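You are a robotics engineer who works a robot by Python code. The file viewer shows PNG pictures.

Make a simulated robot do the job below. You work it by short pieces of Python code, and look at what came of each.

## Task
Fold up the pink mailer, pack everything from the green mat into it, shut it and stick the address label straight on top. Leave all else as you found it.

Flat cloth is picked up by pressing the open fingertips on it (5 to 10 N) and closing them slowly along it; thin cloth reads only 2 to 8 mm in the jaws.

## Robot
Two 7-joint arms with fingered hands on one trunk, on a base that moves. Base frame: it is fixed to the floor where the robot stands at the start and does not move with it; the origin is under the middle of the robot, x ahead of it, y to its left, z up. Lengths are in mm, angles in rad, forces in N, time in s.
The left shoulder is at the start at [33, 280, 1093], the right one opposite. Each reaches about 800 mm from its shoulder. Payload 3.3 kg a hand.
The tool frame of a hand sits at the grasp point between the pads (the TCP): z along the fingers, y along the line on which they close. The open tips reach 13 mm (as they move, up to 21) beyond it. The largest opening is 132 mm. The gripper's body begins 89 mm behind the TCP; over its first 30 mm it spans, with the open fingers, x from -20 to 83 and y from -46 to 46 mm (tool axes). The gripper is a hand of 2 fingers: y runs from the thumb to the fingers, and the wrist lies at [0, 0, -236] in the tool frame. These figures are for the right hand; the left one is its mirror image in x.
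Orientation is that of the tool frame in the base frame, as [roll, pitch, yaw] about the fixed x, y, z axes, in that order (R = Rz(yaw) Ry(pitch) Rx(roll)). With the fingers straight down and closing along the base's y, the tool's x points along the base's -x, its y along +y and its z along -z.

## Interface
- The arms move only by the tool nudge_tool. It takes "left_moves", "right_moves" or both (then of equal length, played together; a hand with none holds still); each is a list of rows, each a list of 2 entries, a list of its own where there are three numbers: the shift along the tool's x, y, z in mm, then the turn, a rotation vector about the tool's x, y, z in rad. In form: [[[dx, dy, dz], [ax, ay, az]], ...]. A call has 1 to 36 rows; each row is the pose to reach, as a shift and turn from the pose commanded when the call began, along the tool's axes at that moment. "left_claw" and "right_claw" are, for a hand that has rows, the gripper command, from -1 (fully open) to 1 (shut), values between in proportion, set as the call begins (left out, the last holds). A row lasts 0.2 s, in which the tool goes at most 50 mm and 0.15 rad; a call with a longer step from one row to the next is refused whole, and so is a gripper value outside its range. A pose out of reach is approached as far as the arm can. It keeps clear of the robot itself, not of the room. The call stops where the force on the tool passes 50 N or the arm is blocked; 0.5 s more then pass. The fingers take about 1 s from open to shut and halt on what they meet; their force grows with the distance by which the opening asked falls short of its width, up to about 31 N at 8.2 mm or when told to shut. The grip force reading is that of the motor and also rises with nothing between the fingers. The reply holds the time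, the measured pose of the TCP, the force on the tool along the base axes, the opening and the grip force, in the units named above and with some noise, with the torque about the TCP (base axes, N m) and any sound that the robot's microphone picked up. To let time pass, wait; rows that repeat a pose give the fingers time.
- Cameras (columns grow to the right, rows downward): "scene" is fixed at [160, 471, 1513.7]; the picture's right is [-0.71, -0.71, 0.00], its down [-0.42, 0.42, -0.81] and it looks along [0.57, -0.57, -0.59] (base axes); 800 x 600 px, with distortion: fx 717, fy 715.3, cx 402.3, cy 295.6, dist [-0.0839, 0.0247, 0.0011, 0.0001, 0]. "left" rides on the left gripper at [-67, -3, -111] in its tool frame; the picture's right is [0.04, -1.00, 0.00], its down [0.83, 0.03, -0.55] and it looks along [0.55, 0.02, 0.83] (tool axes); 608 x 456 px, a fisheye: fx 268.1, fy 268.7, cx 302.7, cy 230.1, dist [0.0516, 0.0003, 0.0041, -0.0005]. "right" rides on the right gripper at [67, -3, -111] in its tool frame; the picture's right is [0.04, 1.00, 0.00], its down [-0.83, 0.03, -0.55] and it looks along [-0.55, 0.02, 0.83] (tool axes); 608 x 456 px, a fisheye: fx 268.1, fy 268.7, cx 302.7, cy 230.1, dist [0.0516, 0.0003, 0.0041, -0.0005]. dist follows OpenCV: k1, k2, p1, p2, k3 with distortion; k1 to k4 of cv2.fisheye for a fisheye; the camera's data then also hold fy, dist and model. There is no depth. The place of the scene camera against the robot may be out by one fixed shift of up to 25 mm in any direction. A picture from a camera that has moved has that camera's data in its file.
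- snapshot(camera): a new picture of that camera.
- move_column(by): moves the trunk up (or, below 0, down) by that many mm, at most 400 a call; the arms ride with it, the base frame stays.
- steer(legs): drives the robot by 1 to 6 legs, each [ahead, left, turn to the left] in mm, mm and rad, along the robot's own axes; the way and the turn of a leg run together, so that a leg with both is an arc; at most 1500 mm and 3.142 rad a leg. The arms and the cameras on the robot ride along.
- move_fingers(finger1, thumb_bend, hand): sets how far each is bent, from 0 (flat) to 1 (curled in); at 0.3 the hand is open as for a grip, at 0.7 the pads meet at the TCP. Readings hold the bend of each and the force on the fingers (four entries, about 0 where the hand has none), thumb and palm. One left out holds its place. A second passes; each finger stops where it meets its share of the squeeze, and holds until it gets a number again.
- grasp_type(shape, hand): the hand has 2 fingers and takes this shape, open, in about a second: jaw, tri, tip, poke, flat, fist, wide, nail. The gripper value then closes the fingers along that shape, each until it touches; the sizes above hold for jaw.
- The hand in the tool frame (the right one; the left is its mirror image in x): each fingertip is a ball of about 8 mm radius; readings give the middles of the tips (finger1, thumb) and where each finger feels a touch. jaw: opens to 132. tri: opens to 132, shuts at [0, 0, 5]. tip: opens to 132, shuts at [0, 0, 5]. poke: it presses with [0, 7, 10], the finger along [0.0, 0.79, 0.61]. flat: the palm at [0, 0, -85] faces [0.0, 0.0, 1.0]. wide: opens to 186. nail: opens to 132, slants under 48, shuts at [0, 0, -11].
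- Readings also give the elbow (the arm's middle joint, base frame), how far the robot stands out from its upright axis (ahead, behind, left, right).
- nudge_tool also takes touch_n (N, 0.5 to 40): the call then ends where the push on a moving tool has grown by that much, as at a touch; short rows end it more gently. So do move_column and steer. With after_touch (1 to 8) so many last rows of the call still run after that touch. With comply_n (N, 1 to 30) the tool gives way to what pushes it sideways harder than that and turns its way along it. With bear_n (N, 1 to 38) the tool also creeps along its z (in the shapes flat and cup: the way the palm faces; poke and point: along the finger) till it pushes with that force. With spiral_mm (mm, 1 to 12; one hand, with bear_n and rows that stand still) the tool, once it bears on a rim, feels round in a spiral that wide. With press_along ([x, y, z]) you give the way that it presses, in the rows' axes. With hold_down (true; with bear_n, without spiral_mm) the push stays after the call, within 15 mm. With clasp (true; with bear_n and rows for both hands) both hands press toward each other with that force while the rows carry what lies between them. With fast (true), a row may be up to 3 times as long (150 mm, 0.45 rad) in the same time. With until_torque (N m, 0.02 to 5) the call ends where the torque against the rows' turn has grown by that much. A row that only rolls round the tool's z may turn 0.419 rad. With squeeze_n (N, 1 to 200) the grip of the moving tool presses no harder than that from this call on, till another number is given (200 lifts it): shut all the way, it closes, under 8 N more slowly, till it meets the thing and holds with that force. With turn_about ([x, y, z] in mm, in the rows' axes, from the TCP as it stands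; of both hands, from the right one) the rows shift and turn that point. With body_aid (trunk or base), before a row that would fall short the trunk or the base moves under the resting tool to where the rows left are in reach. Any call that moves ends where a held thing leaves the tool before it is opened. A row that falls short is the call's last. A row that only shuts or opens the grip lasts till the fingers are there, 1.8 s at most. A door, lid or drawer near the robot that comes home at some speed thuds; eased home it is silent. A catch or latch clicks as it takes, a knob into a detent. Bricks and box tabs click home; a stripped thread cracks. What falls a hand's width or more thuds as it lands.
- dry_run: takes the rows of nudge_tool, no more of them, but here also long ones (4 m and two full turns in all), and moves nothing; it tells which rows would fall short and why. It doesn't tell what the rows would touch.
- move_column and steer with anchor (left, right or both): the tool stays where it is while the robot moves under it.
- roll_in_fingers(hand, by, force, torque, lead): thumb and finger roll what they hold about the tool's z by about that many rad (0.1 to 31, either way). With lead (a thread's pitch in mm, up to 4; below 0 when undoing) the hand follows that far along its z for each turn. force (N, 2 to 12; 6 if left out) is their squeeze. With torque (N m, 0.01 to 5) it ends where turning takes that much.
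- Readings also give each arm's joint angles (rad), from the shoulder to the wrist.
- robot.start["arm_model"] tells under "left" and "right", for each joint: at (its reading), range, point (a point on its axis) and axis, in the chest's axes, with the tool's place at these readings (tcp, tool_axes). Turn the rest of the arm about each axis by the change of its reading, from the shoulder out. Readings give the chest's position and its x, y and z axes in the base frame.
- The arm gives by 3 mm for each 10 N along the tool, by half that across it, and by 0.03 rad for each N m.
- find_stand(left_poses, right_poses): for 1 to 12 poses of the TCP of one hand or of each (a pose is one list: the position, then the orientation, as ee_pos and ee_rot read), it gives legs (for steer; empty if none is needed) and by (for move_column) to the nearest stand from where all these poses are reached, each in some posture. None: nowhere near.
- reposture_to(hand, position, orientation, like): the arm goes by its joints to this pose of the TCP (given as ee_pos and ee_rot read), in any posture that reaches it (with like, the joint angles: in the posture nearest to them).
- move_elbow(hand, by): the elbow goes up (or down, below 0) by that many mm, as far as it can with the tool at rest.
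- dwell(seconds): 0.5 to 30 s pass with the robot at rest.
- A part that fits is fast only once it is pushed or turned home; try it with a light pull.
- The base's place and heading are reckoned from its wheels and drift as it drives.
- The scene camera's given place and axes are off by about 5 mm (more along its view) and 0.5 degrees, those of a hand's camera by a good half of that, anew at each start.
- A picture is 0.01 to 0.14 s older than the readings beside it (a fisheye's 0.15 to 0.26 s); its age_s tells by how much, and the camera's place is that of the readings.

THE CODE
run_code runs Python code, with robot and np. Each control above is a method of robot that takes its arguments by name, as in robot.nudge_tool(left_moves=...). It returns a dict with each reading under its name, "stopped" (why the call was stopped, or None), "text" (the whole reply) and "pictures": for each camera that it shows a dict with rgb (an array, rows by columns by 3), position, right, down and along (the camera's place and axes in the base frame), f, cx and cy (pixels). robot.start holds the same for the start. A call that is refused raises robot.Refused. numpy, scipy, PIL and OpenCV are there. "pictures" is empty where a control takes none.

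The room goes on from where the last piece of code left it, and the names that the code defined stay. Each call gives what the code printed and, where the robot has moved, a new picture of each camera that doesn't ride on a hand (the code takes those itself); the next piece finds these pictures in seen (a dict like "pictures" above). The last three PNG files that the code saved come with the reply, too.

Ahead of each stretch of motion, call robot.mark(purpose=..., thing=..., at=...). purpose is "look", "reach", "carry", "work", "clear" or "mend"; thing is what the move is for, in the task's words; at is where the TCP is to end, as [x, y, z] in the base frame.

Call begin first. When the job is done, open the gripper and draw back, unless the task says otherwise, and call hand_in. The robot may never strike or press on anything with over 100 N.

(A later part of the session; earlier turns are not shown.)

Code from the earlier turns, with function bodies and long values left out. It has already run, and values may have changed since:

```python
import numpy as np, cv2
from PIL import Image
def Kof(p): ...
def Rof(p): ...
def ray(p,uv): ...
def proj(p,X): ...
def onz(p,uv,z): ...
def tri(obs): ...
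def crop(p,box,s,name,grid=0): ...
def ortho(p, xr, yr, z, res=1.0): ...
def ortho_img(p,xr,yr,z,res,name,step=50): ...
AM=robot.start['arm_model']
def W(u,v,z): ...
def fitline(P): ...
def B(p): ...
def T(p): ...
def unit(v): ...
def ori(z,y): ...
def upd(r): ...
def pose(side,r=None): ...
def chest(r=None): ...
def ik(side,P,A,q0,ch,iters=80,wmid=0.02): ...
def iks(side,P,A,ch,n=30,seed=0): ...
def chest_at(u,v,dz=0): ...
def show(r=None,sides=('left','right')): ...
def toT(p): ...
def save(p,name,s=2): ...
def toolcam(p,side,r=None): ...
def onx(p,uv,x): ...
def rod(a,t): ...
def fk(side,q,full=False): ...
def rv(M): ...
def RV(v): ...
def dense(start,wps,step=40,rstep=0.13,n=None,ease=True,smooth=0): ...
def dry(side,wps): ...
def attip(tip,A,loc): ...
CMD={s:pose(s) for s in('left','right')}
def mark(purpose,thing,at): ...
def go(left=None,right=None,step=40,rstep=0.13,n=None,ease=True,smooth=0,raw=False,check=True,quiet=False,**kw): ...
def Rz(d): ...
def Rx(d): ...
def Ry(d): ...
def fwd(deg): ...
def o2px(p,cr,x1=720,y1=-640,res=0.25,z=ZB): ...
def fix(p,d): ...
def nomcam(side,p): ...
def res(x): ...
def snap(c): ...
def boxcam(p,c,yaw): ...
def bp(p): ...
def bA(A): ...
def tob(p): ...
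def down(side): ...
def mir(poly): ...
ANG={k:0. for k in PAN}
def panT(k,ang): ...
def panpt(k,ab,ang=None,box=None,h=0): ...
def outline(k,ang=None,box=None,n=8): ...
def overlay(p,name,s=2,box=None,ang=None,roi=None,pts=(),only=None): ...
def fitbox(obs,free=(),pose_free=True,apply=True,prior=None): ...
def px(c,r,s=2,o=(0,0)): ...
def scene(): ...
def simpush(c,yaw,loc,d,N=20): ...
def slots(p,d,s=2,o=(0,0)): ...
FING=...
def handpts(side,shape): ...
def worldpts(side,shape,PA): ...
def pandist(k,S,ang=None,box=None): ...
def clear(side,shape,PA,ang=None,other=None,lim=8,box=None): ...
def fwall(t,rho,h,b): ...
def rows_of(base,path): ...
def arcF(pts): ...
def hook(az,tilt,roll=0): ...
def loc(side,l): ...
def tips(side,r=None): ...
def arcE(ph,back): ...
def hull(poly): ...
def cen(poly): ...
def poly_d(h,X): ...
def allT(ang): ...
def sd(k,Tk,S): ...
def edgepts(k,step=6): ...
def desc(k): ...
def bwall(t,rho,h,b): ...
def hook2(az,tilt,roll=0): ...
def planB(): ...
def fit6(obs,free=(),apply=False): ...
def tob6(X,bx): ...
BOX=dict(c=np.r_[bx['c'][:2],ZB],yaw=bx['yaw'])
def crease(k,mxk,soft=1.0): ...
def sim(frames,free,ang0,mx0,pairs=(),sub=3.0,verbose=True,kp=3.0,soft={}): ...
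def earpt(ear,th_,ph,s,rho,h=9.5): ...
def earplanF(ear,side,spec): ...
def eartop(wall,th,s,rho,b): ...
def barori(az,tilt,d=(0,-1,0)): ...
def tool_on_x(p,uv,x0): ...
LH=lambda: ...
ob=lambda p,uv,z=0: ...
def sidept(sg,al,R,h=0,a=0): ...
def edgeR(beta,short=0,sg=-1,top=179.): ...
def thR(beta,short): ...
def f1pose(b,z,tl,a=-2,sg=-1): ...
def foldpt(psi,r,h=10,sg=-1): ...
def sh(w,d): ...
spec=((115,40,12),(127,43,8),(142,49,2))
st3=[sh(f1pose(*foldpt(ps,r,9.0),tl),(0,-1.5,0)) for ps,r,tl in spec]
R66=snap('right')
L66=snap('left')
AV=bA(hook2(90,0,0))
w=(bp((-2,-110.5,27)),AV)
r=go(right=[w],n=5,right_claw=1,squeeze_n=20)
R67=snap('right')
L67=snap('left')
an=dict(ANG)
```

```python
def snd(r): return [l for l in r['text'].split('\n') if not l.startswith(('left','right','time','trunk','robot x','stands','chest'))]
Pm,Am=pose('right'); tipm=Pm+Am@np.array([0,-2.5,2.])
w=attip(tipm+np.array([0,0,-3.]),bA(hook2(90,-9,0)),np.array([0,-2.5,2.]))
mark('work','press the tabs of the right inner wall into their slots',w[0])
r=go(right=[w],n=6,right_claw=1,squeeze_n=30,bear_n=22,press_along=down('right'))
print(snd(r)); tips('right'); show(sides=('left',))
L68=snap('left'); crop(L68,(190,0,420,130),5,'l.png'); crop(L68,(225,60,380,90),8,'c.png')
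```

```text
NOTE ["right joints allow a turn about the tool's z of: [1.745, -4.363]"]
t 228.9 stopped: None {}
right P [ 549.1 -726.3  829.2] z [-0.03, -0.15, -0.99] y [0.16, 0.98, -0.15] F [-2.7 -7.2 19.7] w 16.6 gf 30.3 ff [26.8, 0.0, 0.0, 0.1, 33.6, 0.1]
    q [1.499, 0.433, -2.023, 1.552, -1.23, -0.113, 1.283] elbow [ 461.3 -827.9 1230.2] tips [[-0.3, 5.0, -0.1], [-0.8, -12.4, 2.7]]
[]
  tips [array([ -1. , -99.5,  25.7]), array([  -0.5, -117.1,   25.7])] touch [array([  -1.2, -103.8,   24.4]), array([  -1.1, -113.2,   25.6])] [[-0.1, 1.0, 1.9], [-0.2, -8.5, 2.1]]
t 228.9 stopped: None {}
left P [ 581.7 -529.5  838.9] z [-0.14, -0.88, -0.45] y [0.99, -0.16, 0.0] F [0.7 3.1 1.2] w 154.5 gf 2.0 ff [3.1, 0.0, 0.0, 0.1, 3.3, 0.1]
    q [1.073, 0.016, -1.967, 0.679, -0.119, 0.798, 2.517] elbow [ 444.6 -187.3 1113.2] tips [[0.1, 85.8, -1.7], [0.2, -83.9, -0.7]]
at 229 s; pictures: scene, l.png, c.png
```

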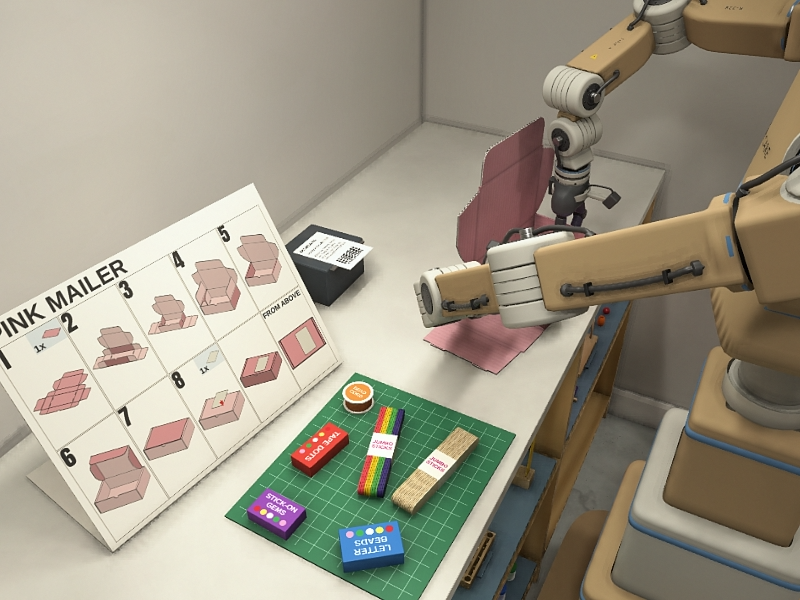

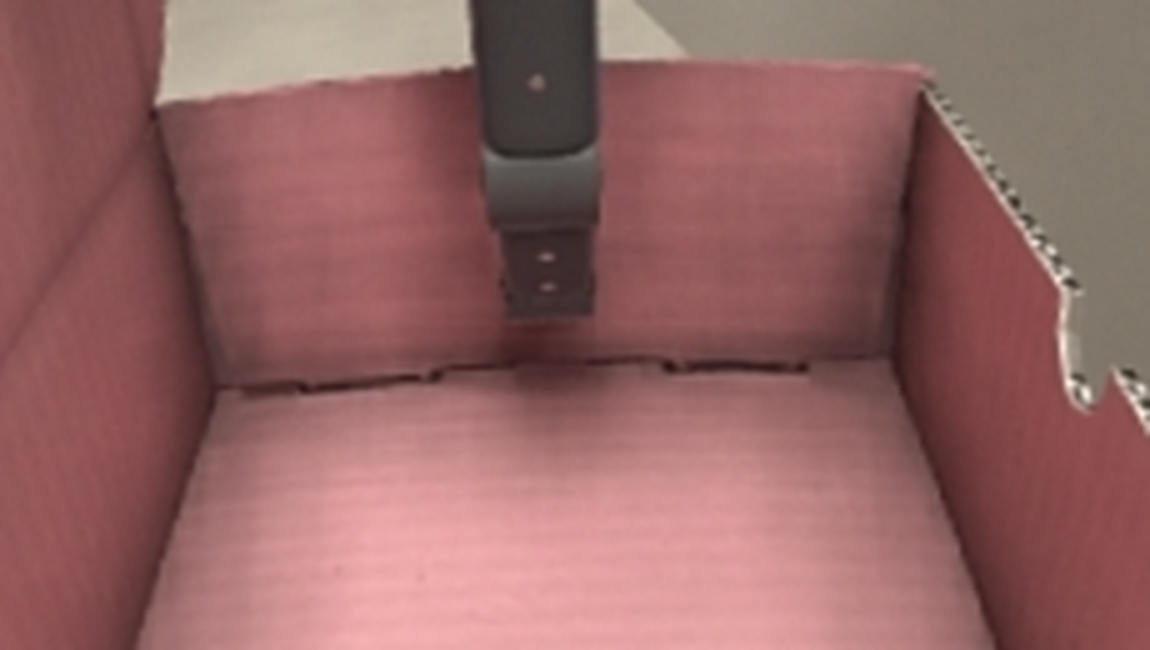

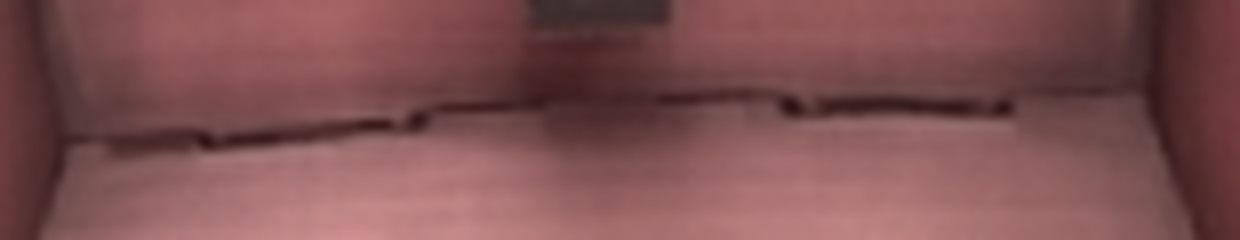

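```python
R68=snap('right'); an=dict(ANG); an.update(outR=90,topR=90,inR=90)
crop(R68,(280,40,360,300),4,'r.png'); crop(R68,(300,70,345,160),12,'c.png')
print(tob(R68['position']))
```

```text
[-68.  -90.2 137.3]
at 229 s; pictures: r.png, c.png
```

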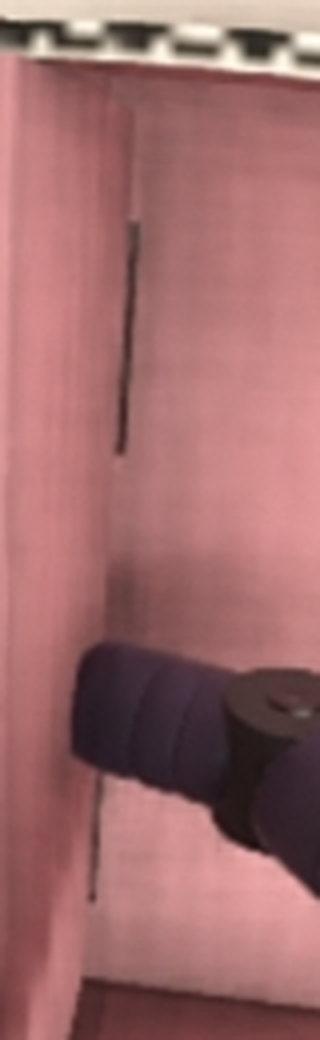

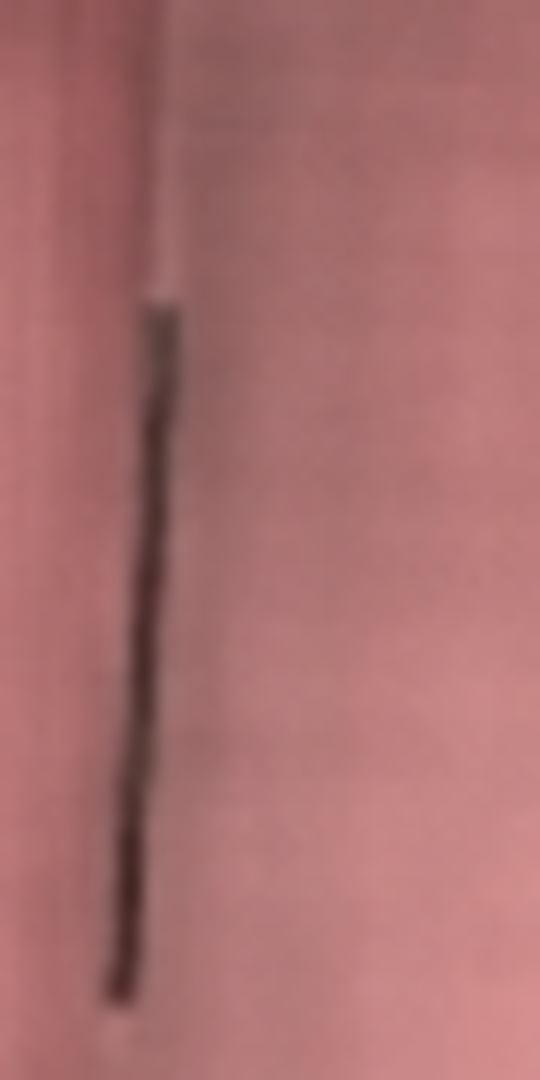

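```python
_robot=robot
KNOWN=('left','right','time','trunk','robot x','stands','chest','every row')
SOUNDS=[]
class _Log:
    def __getattr__(s,n):
        f=getattr(_robot,n)
        if not callable(f) or isinstance(f,type): return f
        def g(*a,**k):
            r=f(*a,**k)
            if isinstance(r,dict) and isinstance(r.get('text'),str):
                for l in r['text'].split('\n'):
                    if any(w_ in l.lower() for w_ in ('sound','click','heard','thud','microphone')):
                        SOUNDS.append((r.get('time'),n,l)); print('SOUND',n,l)
            return r
        return g
robot=_Log()
print(robot.snapshot(camera='left')['text'][:600])
```

```text
taken
at 229 s; pictures: none, as the robot has not moved
```

```python
w=(bp((-1.5,-109,36)),AV)
mark('clear','right side wall of the pink mailer',w[0])
r=go(right=[w],n=4,right_claw=1-2*26/132,squeeze_n=200)
print(snd(r)); tips('right'); show(sides=('left',))
L69=snap('left'); crop(L69,(190,0,420,130),5,'l.png'); crop(L69,(225,60,380,90),8,'c.png'); R69=snap('right'); save(R69,'r.png')
```

```text
NOTE ["right joints allow a turn about the tool's z of: [1.92, -4.363]"]
t 230.4 stopped: None {}
right P [ 547.3 -728.   837.8] z [-0.0, 0.01, -1.0] y [0.16, 0.99, 0.01] F [0.3 0.4 0. ] w 25.7 gf 0.0 ff [1.4, 0.1, 0.1, 0.0, 0.8, 0.0]
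    q [1.508, 0.614, -1.979, 1.665, -1.121, -0.101, 1.189] elbow [ 442.7 -877.5 1235. ] tips [[-0.1, 10.6, 2.7], [0.1, -18.7, 3.6]]
[]
  tips [array([ -2.7, -95.8,  32.4]), array([  -2.9, -125.1,   31.3])] touch [array([  -3. , -102.3,   32.4]), array([  -2.7, -117. ,   31.5])] [[0.2, 4.2, 2.6], [-0.1, -10.6, 3.4]]
t 230.4 stopped: None {}
left P [ 581.6 -530.9  837.3] z [-0.14, -0.88, -0.45] y [0.99, -0.16, 0.0] F [ 0.3 -1.4  0.7] w 153.5 gf 1.2 ff [0.9, 0.1, 0.0, 0.0, 0.6, 0.1]
    q [1.077, 0.017, -1.967, 0.689, -0.12, 0.789, 2.517] elbow [ 445.5 -190.1 1115.5] tips [[0.1, 85.8, -1.7], [-0.3, -83.3, -0.5]]
at 230 s; pictures: scene, l.png, c.png, r.png
```

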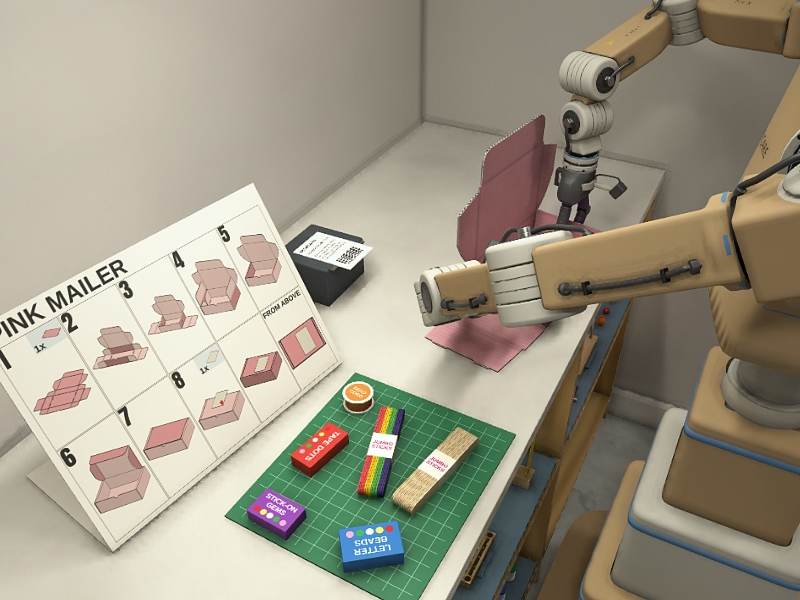

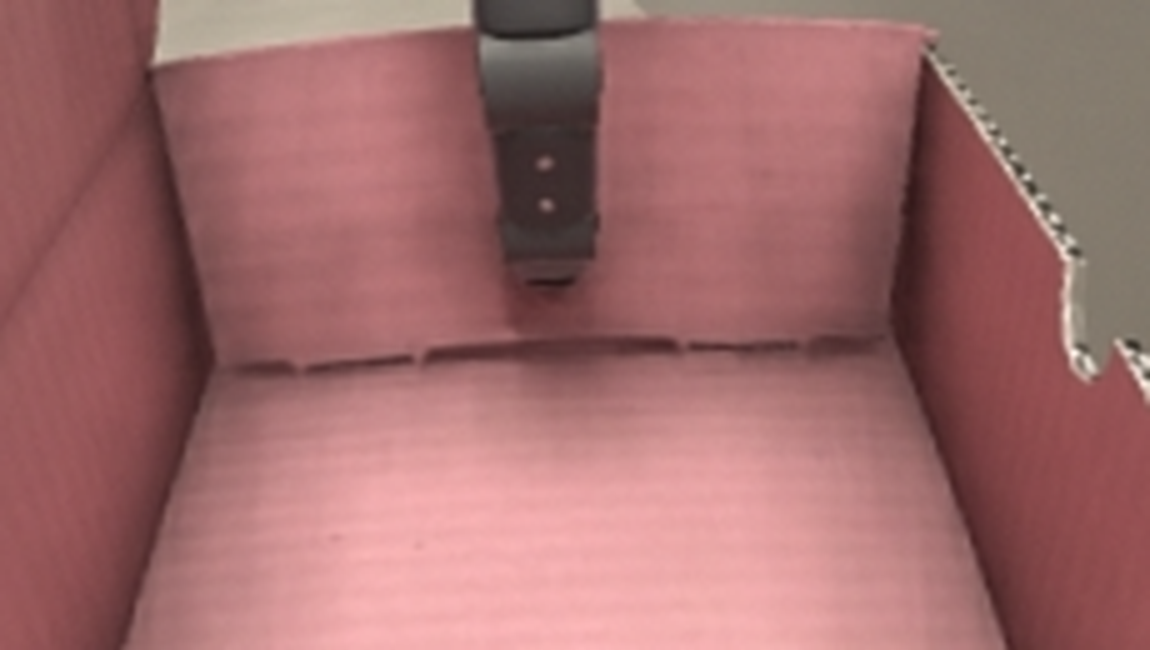

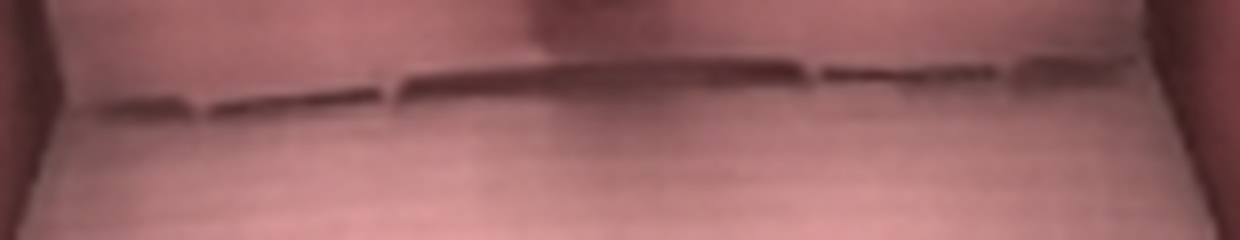

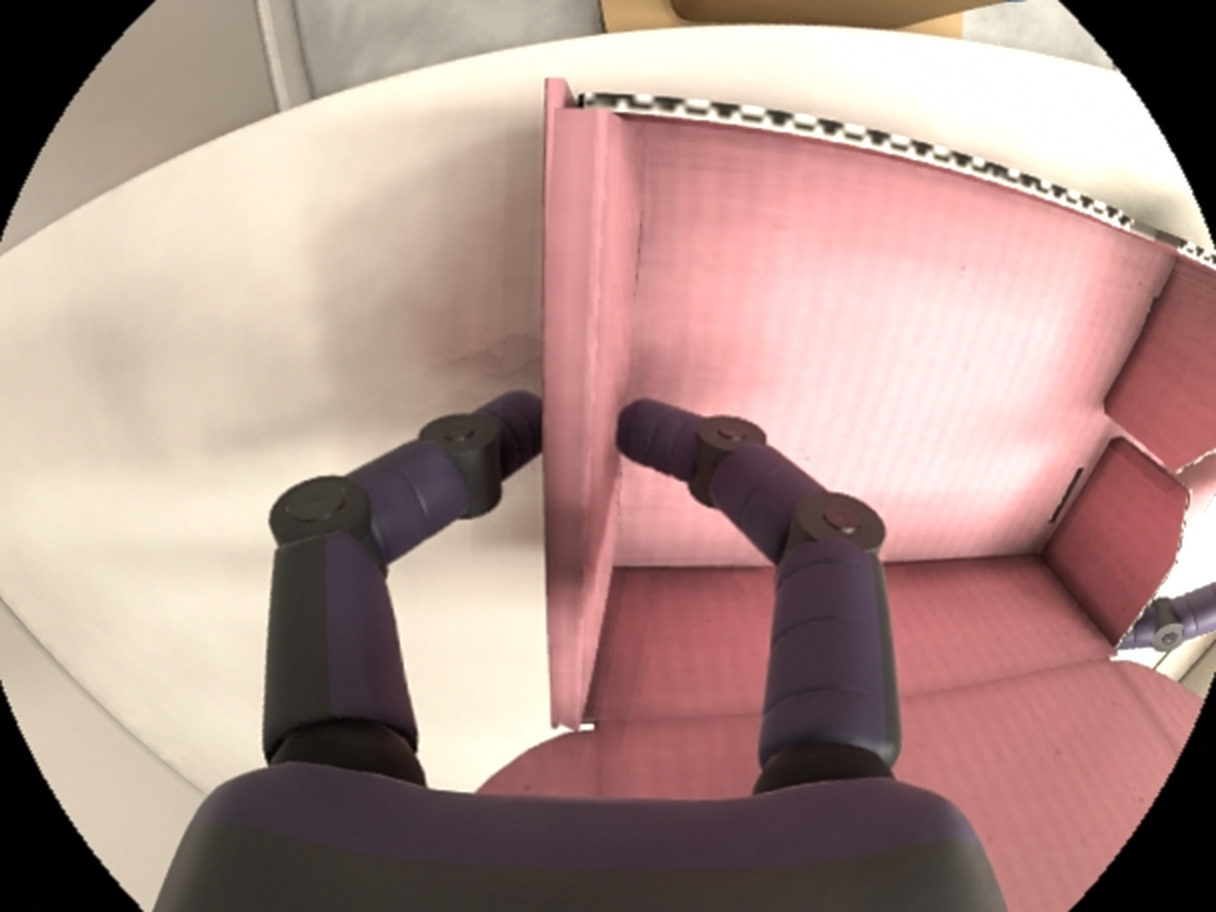

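```python
w=(bp((-1.5,-110.5,26)),AV)
mark('mend','press the tabs of the right inner wall into their slots',w[0])
r=go(right=[w],n=3,quiet=True)
L70a=snap('left')
w=attip(bp((-1.5,-111,23)),bA(hook2(90,-5,0)),np.array([0,-2.5,2.]))
r=go(right=[w],n=6,right_claw=1,squeeze_n=30)
print(snd(r)); tips('right'); show(sides=('left',))
L70=snap('left'); R70=snap('right')
im=np.concatenate([p['rgb'][60:90,225:380] for p in (L70a,L70)],0); Image.fromarray(im).resize((155*8,60*8),Image.BICUBIC).save('c.png')
crop(R70,(270,30,360,300),4,'r.png'); print(SOUNDS)
```

```text
NOTE ["right joints allow a turn about the tool's z of: [1.92, -4.363]"]
NOTE ["right joints allow a turn about the tool's z of: [1.92, -4.363]"]
t 232.9 stopped: None {}
right P [ 547.6 -729.5  827.7] z [-0.02, -0.08, -1.0] y [0.16, 0.98, -0.08] F [-1.5 -2.4  5.6] w 17.1 gf 29.3 ff [23.2, 0.0, 0.0, 0.0, 26.0, 0.1]
    q [1.487, 0.527, -1.998, 1.602, -1.171, -0.124, 1.23] elbow [ 450.6 -855.4 1228.4] tips [[0.6, 4.2, -0.3], [-0.1, -15.5, 3.1]]
[]
  tips [array([  -2.9, -103.7,   24.9]), array([  -2.2, -123.6,   23. ])] touch [array([  -1.9, -108.5,   25.5]), array([  -1.7, -118.7,   23.2])] [[-0.4, -0.6, -0.6], [-0.6, -10.6, 2.5]]
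t 232.9 stopped: None {}
left P [ 581.3 -529.6  838.9] z [-0.14, -0.88, -0.45] y [0.99, -0.16, 0.0] F [1.1 1.4 0.2] w 155.0 gf 0.4 ff [1.6, 0.1, 0.0, 0.0, 0.9, 0.1]
    q [1.075, 0.019, -1.965, 0.689, -0.12, 0.791, 2.517] elbow [ 445.1 -192.3 1110.5] tips [[0.4, 87.2, -2.8], [-0.2, -83.4, -1.2]]
[]
at 233 s; pictures: scene, c.png, r.png
```

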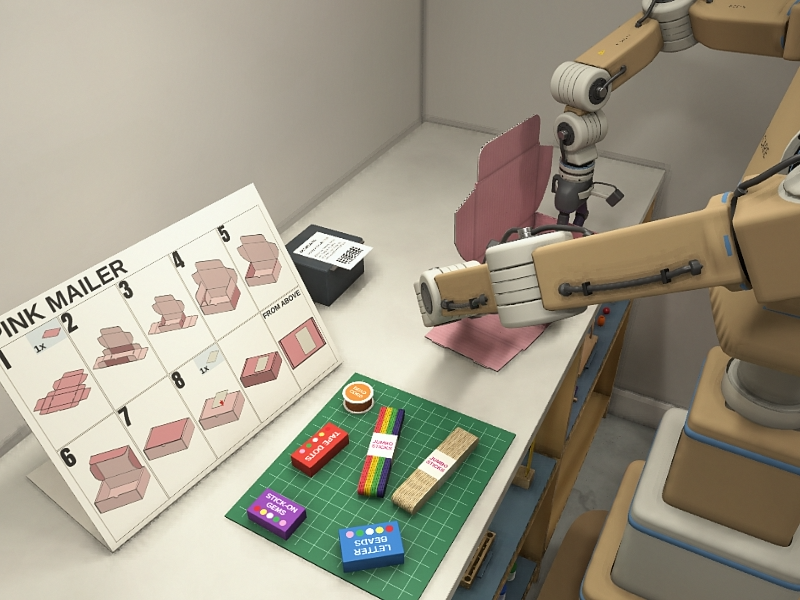

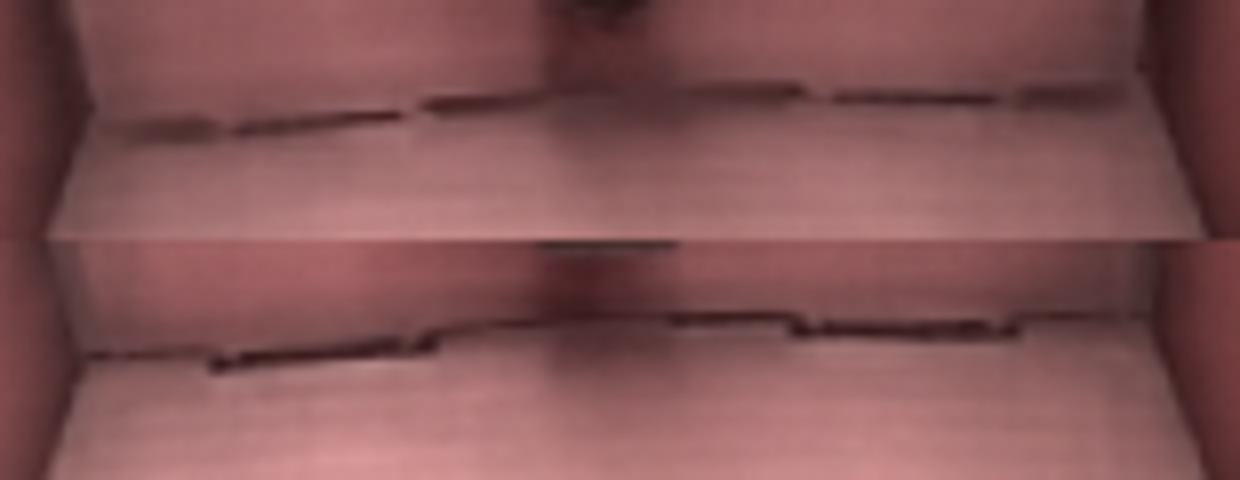

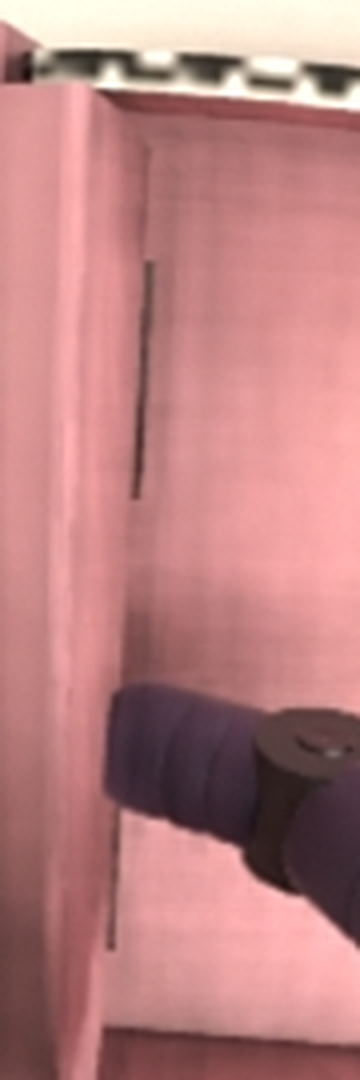

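```python
def prof(p,c0,c1,r0,r1):
    im=p['rgb'].astype(float)[r0:r1,c0:c1]; return im.mean(1)
for nm,p in (('67',L67),('68',L68),('69',L69),('70a',L70a),('70',L70)):
    g=prof(p,275,283,4,26); s=(g[:,1]); 
    g2=prof(p,312,320,64,82)[:,0]; g3=prof(p,330,342,64,82)[:,0]
    print(nm,'top G',np.round(s).astype(int)); print('    gap R',np.round(g2).astype(int)); print('    tab R',np.round(g3).astype(int), tob(p['position']))
im=np.concatenate([p['rgb'][2:28,335:395] for p in (L70a,L70,L68)],0); Image.fromarray(im).resize((60*14,78*14),Image.BICUBIC).save('c.png')
```

```text
67 top G [161 160 159 159 159 159 157 157 150  93  70  68  69  72  73  75  74  75  76  79  79  79]
    gap R [136 130 125 120 118 114 102  67 106 115 119 126 130 136 141 145 147 149]
    tab R [136 130 124 117 116 118 116  94  68  86 133 149 145 147 150 153 156 161] [ -3.7 163.6 140. ]
68 top G [178 179 178 177 178 178 177 176 174 144  82  60  58  60  60  61  63  64  65  66  68  69]
    gap R [143 137 132 126 119 112 110  84  84 112 117 124 131 138 144 150 154 155]
    tab R [145 140 133 126 122 116 111 104  70  60 108 147 146 148 148 155 160 162] [ -4.8 162.6 140.7]
69 top G [176 141  92  80  82  84  86  88  88  90  90  91  92  93  93  93  92  92  93  95  96  96]
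    gap R [145 142 140 108  86  88  99 126 142 151 154 160 165 168 169 175 181 179]
    tab R [159 158 157 153 125  87 116 136 148 154 157 167 173 174 178 183 187 191] [ -3.9 160.5 140.1]
70a top G [157 157 157 156 155 154 144  87  66  67  71  73  75  76  77  78  80  80  80  82  82  82]
    gap R [136 133 129 124 121 116  95  81  85  97 108 120 130 137 140 146 153 152]
    tab R [147 144 142 137 134 131 125  96  74 108 123 134 135 140 147 152 159 162] [ -4.1 160.6 140.3]
70 top G [177 178 177 176 177 176 174 145  84  63  65  67  70  71  73  73  74  76  77  78  78  78]
    gap R [140 130 125 121 116  64  85 114 113 122 129 138 145 154 157 162 169 171]
    tab R [138 132 126 126 126 120  84  60 106 152 156 160 158 163 164 167 177 180] [ -3.5 162.1 140.9]
at 233 s; pictures: c.png
```

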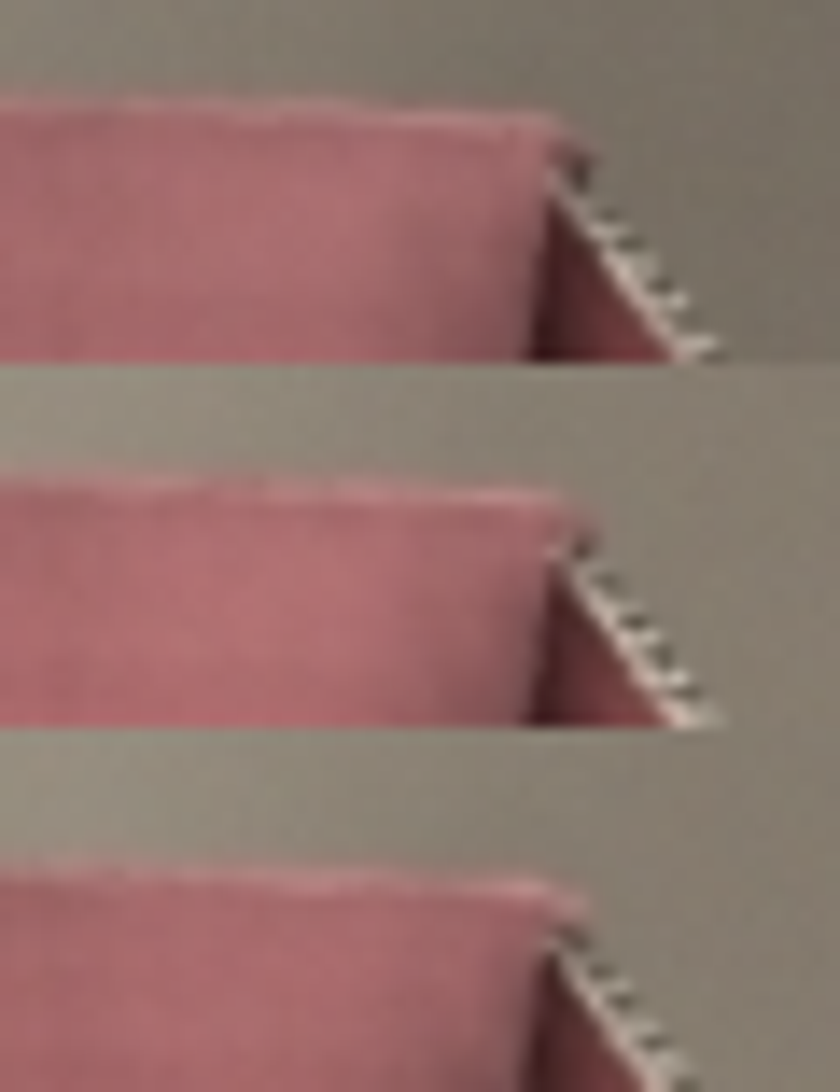

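```python
obs=slots(R70,{})+[]
Rk=snap('right'); Lk=snap('left'); an=dict(ANG); an.update(outR=90,topR=90,inR=90,back=88,front=88)
overlay(Lk,'l.png',ang=an,only=['base','front','feL','outL','beL','back','outR','inR']); overlay(Rk,'r.png',ang=an,only=['base','front','back','outR','inR','topR'])
```

```text
at 233 s; pictures: l.png, r.png
```

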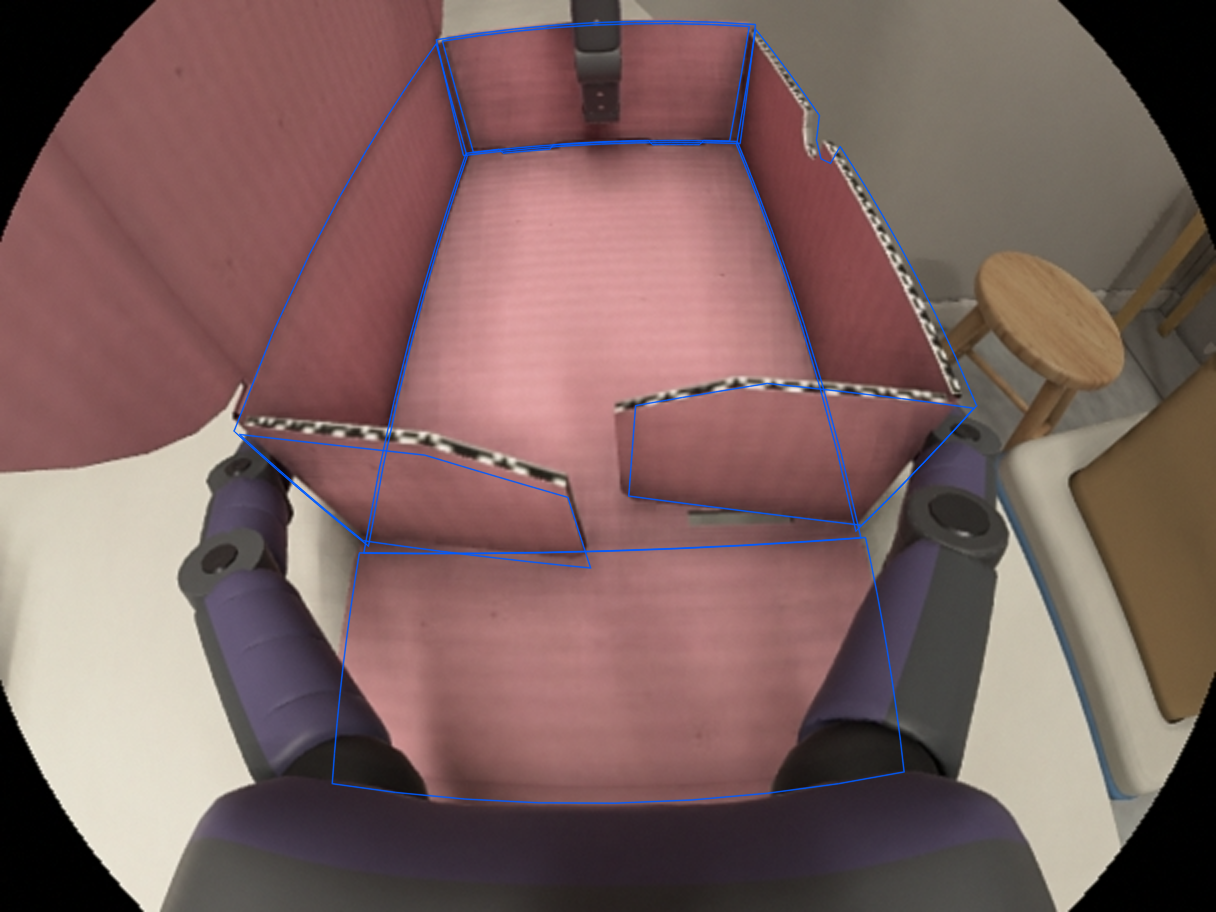

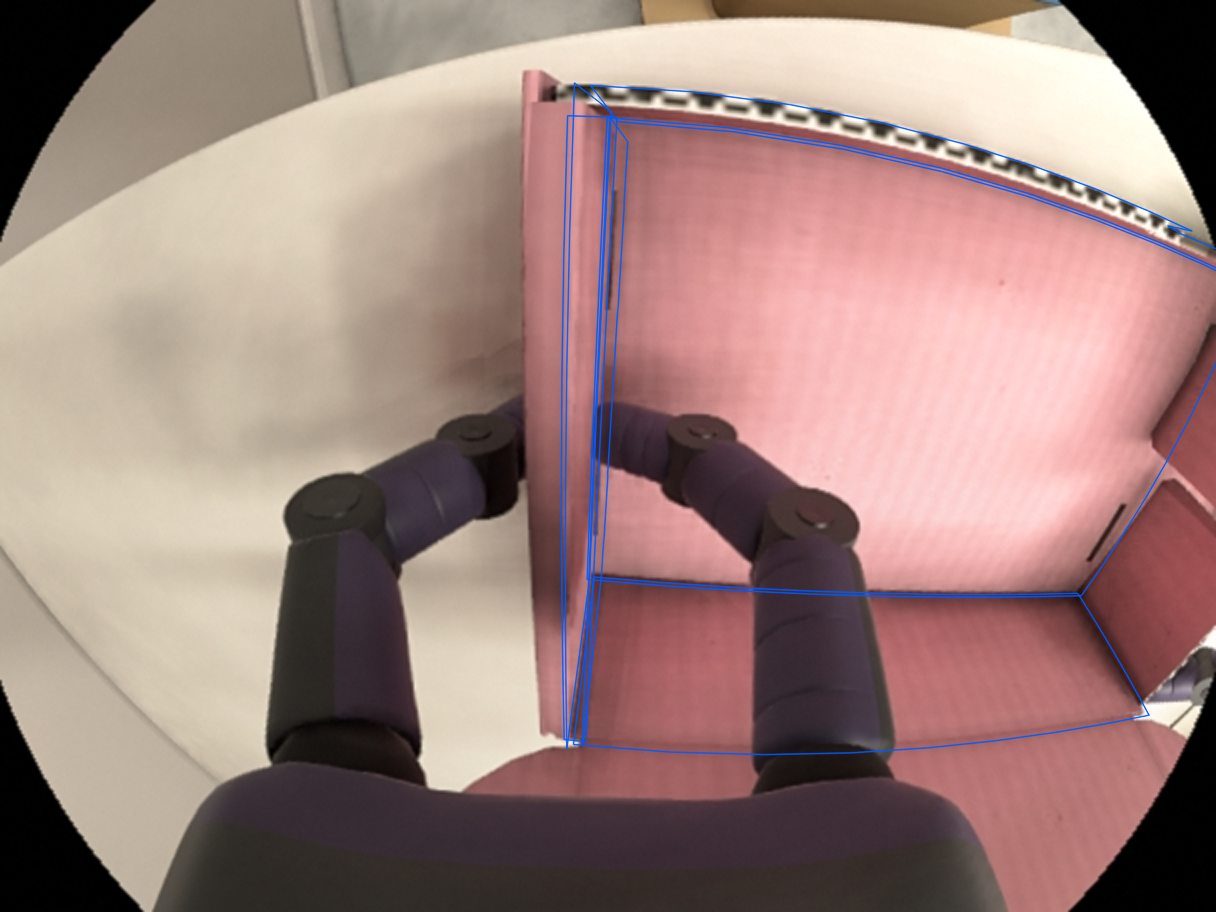

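```python
BOX['c']=bp((-1.5,-4,0)); ANG.update(outR=90,topR=90,inR=90)
print(tob(pose('right')[0]),tob(CMD['right'][0]))
def wallpose(a,z,tl,b=-108.5): return (bp((a,b,z)),bA(fwd(tl)))
tp=[wallpose(0,26,14),wallpose(6,27,30),wallpose(17,29,44),wallpose(27,31,52)]
FING['o20']={'th':[(-30,-92),(-45,-45),(-31,-14),(-17,4)],'f1':[(30,-92),(45,-45),(31,-14),(17,4)]}
for w in dense(CMD['right'],tp,n=9): print(tob(w[0]),clear('right','o20',w,ANG,other=LH(),lim=12))
print(dry('right',tp))
```

```text
[  -0.8 -103.9   24.9] [  -0.  -104.3   24.8]
[   0.  -105.3   25. ] {'th-feR': 5.9, 'th-beR': 5.8, 'th-outR': 2.6, 'th-inR': 8.9, 'f1-inR': 8.5}
[  -0.  -107.1   25.6] {'th-feR': 7.7, 'th-beR': 7.3, 'th-outR': 4.3, 'th-inR': 10.6, 'f1-feR': 11.4, 'f1-beR': 11.1, 'f1-inR': 6.9}
[   0.6 -108.5   26.1] {'th-feR': 9.3, 'th-beR': 8.4, 'th-outR': 5.6, 'th-inR': 11.9, 'f1-feR': 10.5, 'f1-beR': 9.6, 'f1-outR': 11.9, 'f1-inR': 5.6}
[   3.1 -108.5   26.5] {'th-feR': 10.6, 'th-beR': 8.1, 'th-outR': 5.6, 'th-inR': 11.9, 'f1-feR': 11.7, 'f1-beR': 9.4, 'f1-outR': 11.9, 'f1-inR': 5.6}
[   5.6 -108.5   26.9] {'th-beR': 8.1, 'th-outR': 5.6, 'th-inR': 11.9, 'f1-beR': 9.4, 'f1-outR': 11.9, 'f1-inR': 5.6}
[  10.3 -108.5   27.8] {'th-beR': 8.1, 'th-outR': 5.6, 'th-inR': 11.9, 'f1-beR': 9.4, 'f1-outR': 11.9, 'f1-inR': 5.6}
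[  15.5 -108.5   28.7] {'th-beR': 8.1, 'th-outR': 5.6, 'th-inR': 11.9, 'f1-beR': 9.4, 'f1-outR': 11.9, 'f1-inR': 5.6}
[  22.9 -108.5   30.2] {'th-beR': 8.1, 'th-outR': 5.6, 'th-inR': 11.9, 'f1-beR': 9.4, 'f1-outR': 11.9, 'f1-inR': 5.6, 'palm-topR': 12.0}
[  27.  -108.5   31. ] {'th-beR': 8.1, 'th-outR': 5.6, 'th-inR': 11.9, 'f1-beR': 9.4, 'f1-outR': 11.9, 'f1-inR': 5.6, 'palm-outR': 9.3, 'palm-topR': 8.1, 'palm-inR': 9.3}
every row is in reach
right fingertips at the last pose, as now bent (base frame): [[766.0, -530.0, 834.0], [771.0, -549.0, 832.0]]
at 233 s; pictures: scene
```

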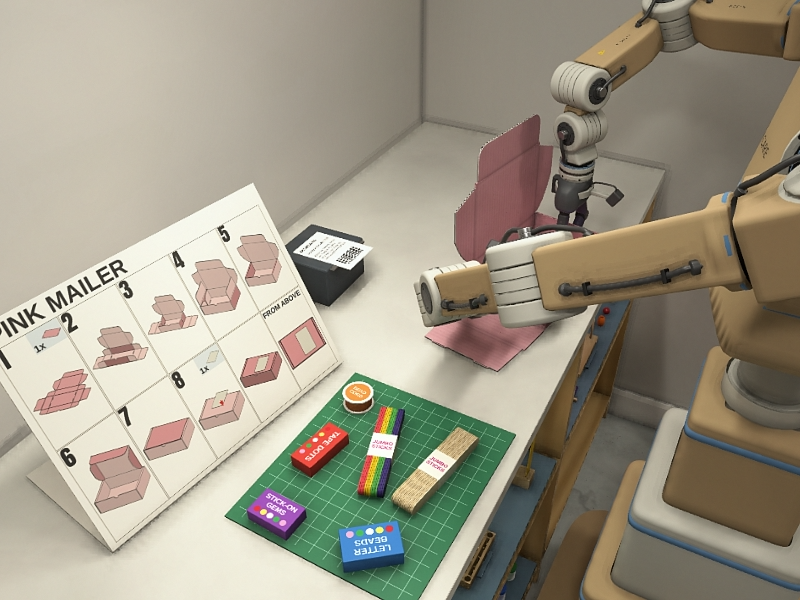

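```python
tp=[wallpose(0,25,14,-105),wallpose(6,26,30,-105.5),wallpose(17,28,44,-105.5),wallpose(27,29,52,-105.5)]
mark('work','press the top of the right side wall down',tp[-1][0])
go(right=tp,left=[CMD['left']],n=9,right_claw=1-2*24/132,left_claw=1,squeeze_n=14)
tips('right'); tips('left')
r=go(right=[wallpose(27,16,52,-105.5)],n=6,ease=False,touch_n=5)
tips('right'); print(tob(pose('right')[0]),snd(r))
L71=snap('left'); crop(L71,(190,0,420,130),5,'l.png')
```

```text
NOTE ["left joints allow a turn about the tool's z of: [6.283, -1.047]", "right joints allow a turn about the tool's z of: [1.222, -4.887]"]
t 236.2 stopped: None {}
left P [ 583.5 -529.7  837.5] z [-0.13, -0.88, -0.45] y [0.99, -0.15, 0.0] F [2.1 1.6 2.2] w 152.2 gf 13.5 ff [14.7, 0.0, 0.0, 0.0, 11.5, 0.0]
    q [1.08, 0.033, -1.957, 0.721, -0.122, 0.763, 2.522] elbow [ 445.9 -185.2 1113.8] tips [[-0.2, 83.7, -0.2], [0.2, -79.3, 0.7]]
right P [ 574.3 -732.8  833.4] z [0.78, -0.11, -0.61] y [0.15, 0.99, 0.01] F [-2.1 -1.3 -0.4] w 23.7 gf 0.0 ff [1.7, 0.1, 0.1, 0.0, 2.3, 0.0]
    q [1.419, 0.298, -2.566, 1.988, -0.953, -1.412, 1.969] elbow [ 467.1 -800.  1194.5] tips [[-0.2, 8.5, 0.9], [0.1, -19.4, 3.0]]
  tips [array([ 26.8, -94.4,  30.3]), array([  28.6, -122.2,   28.5])] touch [array([  27.5, -101.8,   30.4]), array([  28.8, -115. ,   28.1])] [[-0.7, 1.1, 1.3], [0.3, -12.2, 3.5]]
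  tips [array([ 86.3, 100.2,  35. ]), array([-76.7,  97.5,  34.2])] touch [array([ 79.3, 110.9,  39.7]), array([-69.4, 107.9,  39.4])] [[0.5, 76.9, -12.0], [0.2, -71.8, -10.9]]
DRY: right hand would fall short: row 2, 3, 4, 5, 6 (row 2: joint 3 at its end (1 is at the shoulder); short by 4.0 mm and 0.0 rad; another posture of the arm reaches the last pose; with body_aid the robot looks for a place from which the rows are in reach)
right fingertips at the last pose, as now bent (base frame): [[765.0, -523.0, 818.0], [770.0, -549.0, 817.0]]
Traceback (most recent call last):
  File "code136", line 6, in <module>
    r=go(right=[wallpose(27,16,52,-105.5)],n=6,ease=False,touch_n=5)
  File "code16", line 15, in go
    print('DRY:',t); raise RuntimeError('not in reach')
                     ^^^^^^^^^^^^^^^^^^^^^^^^^^^^^^^^^^
RuntimeError: not in reach
at 236 s; pictures: scene
```

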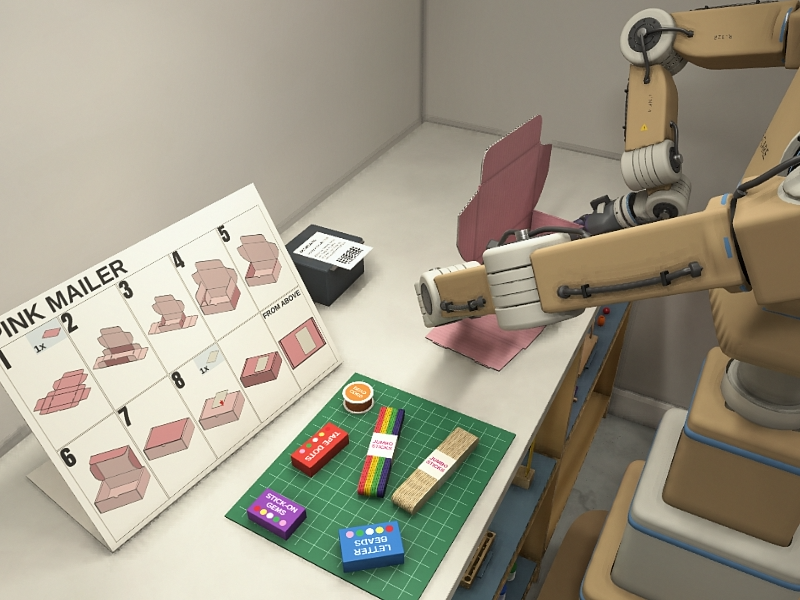

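```python
print([ (j['range']) for j in AM['right']['joints']] if 'joints' in AM['right'] else AM['right'].keys())
for a_,z_,tl in ((27,16,48),(27,18,50),(27,20,52),(30,20,50),(27,14,46),(27,24,52),(27,28,56)):
    t=dry('right',[wallpose(a_,z_,tl,-105.5)]); print(a_,z_,tl,t.split('\n')[0])
Rk=snap('right'); save(Rk,'r.png'); Lk=snap('left'); save(Lk,'l.png')
```

```text
dict_keys(['at', 'range', 'point', 'axis', 'slides', 'tcp', 'tool_axes'])
27 16 48 right hand would fall short: row 1 (row 1: joint 3 at its end (1 is at the shoulder); short by 15.0 mm and 0.07 rad; another posture of the arm reaches the last pose; with body_aid the robot looks for a place from which the rows are in reach)
27 18 50 right hand would fall short: row 1 (row 1: joint 3 at its end (1 is at the shoulder); short by 13.0 mm and 0.035 rad; another posture of the arm reaches the last pose; with body_aid the robot looks for a place from which the rows are in reach)
27 20 52 right hand would fall short: row 1 (row 1: joint 3 at its end (1 is at the shoulder); short by 9.0 mm and 0.017 rad; another posture of the arm reaches the last pose; with body_aid the robot looks for a place from which the rows are in reach)
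30 20 50 right hand would fall short: row 1 (row 1: joint 3 at its end (1 is at the shoulder); short by 12.0 mm and 0.035 rad; another posture of the arm reaches the last pose; with body_aid the robot looks for a place from which the rows are in reach)
27 14 46 right hand would fall short: row 1 (row 1: joint 3 at its end (1 is at the shoulder); short by 17.0 mm and 0.105 rad; another posture of the arm reaches the last pose; with body_aid the robot looks for a place from which the rows are in reach)
27 24 52 every row is in reach
27 28 56 every row is in reach
at 236 s; pictures: scene, r.png, l.png
```

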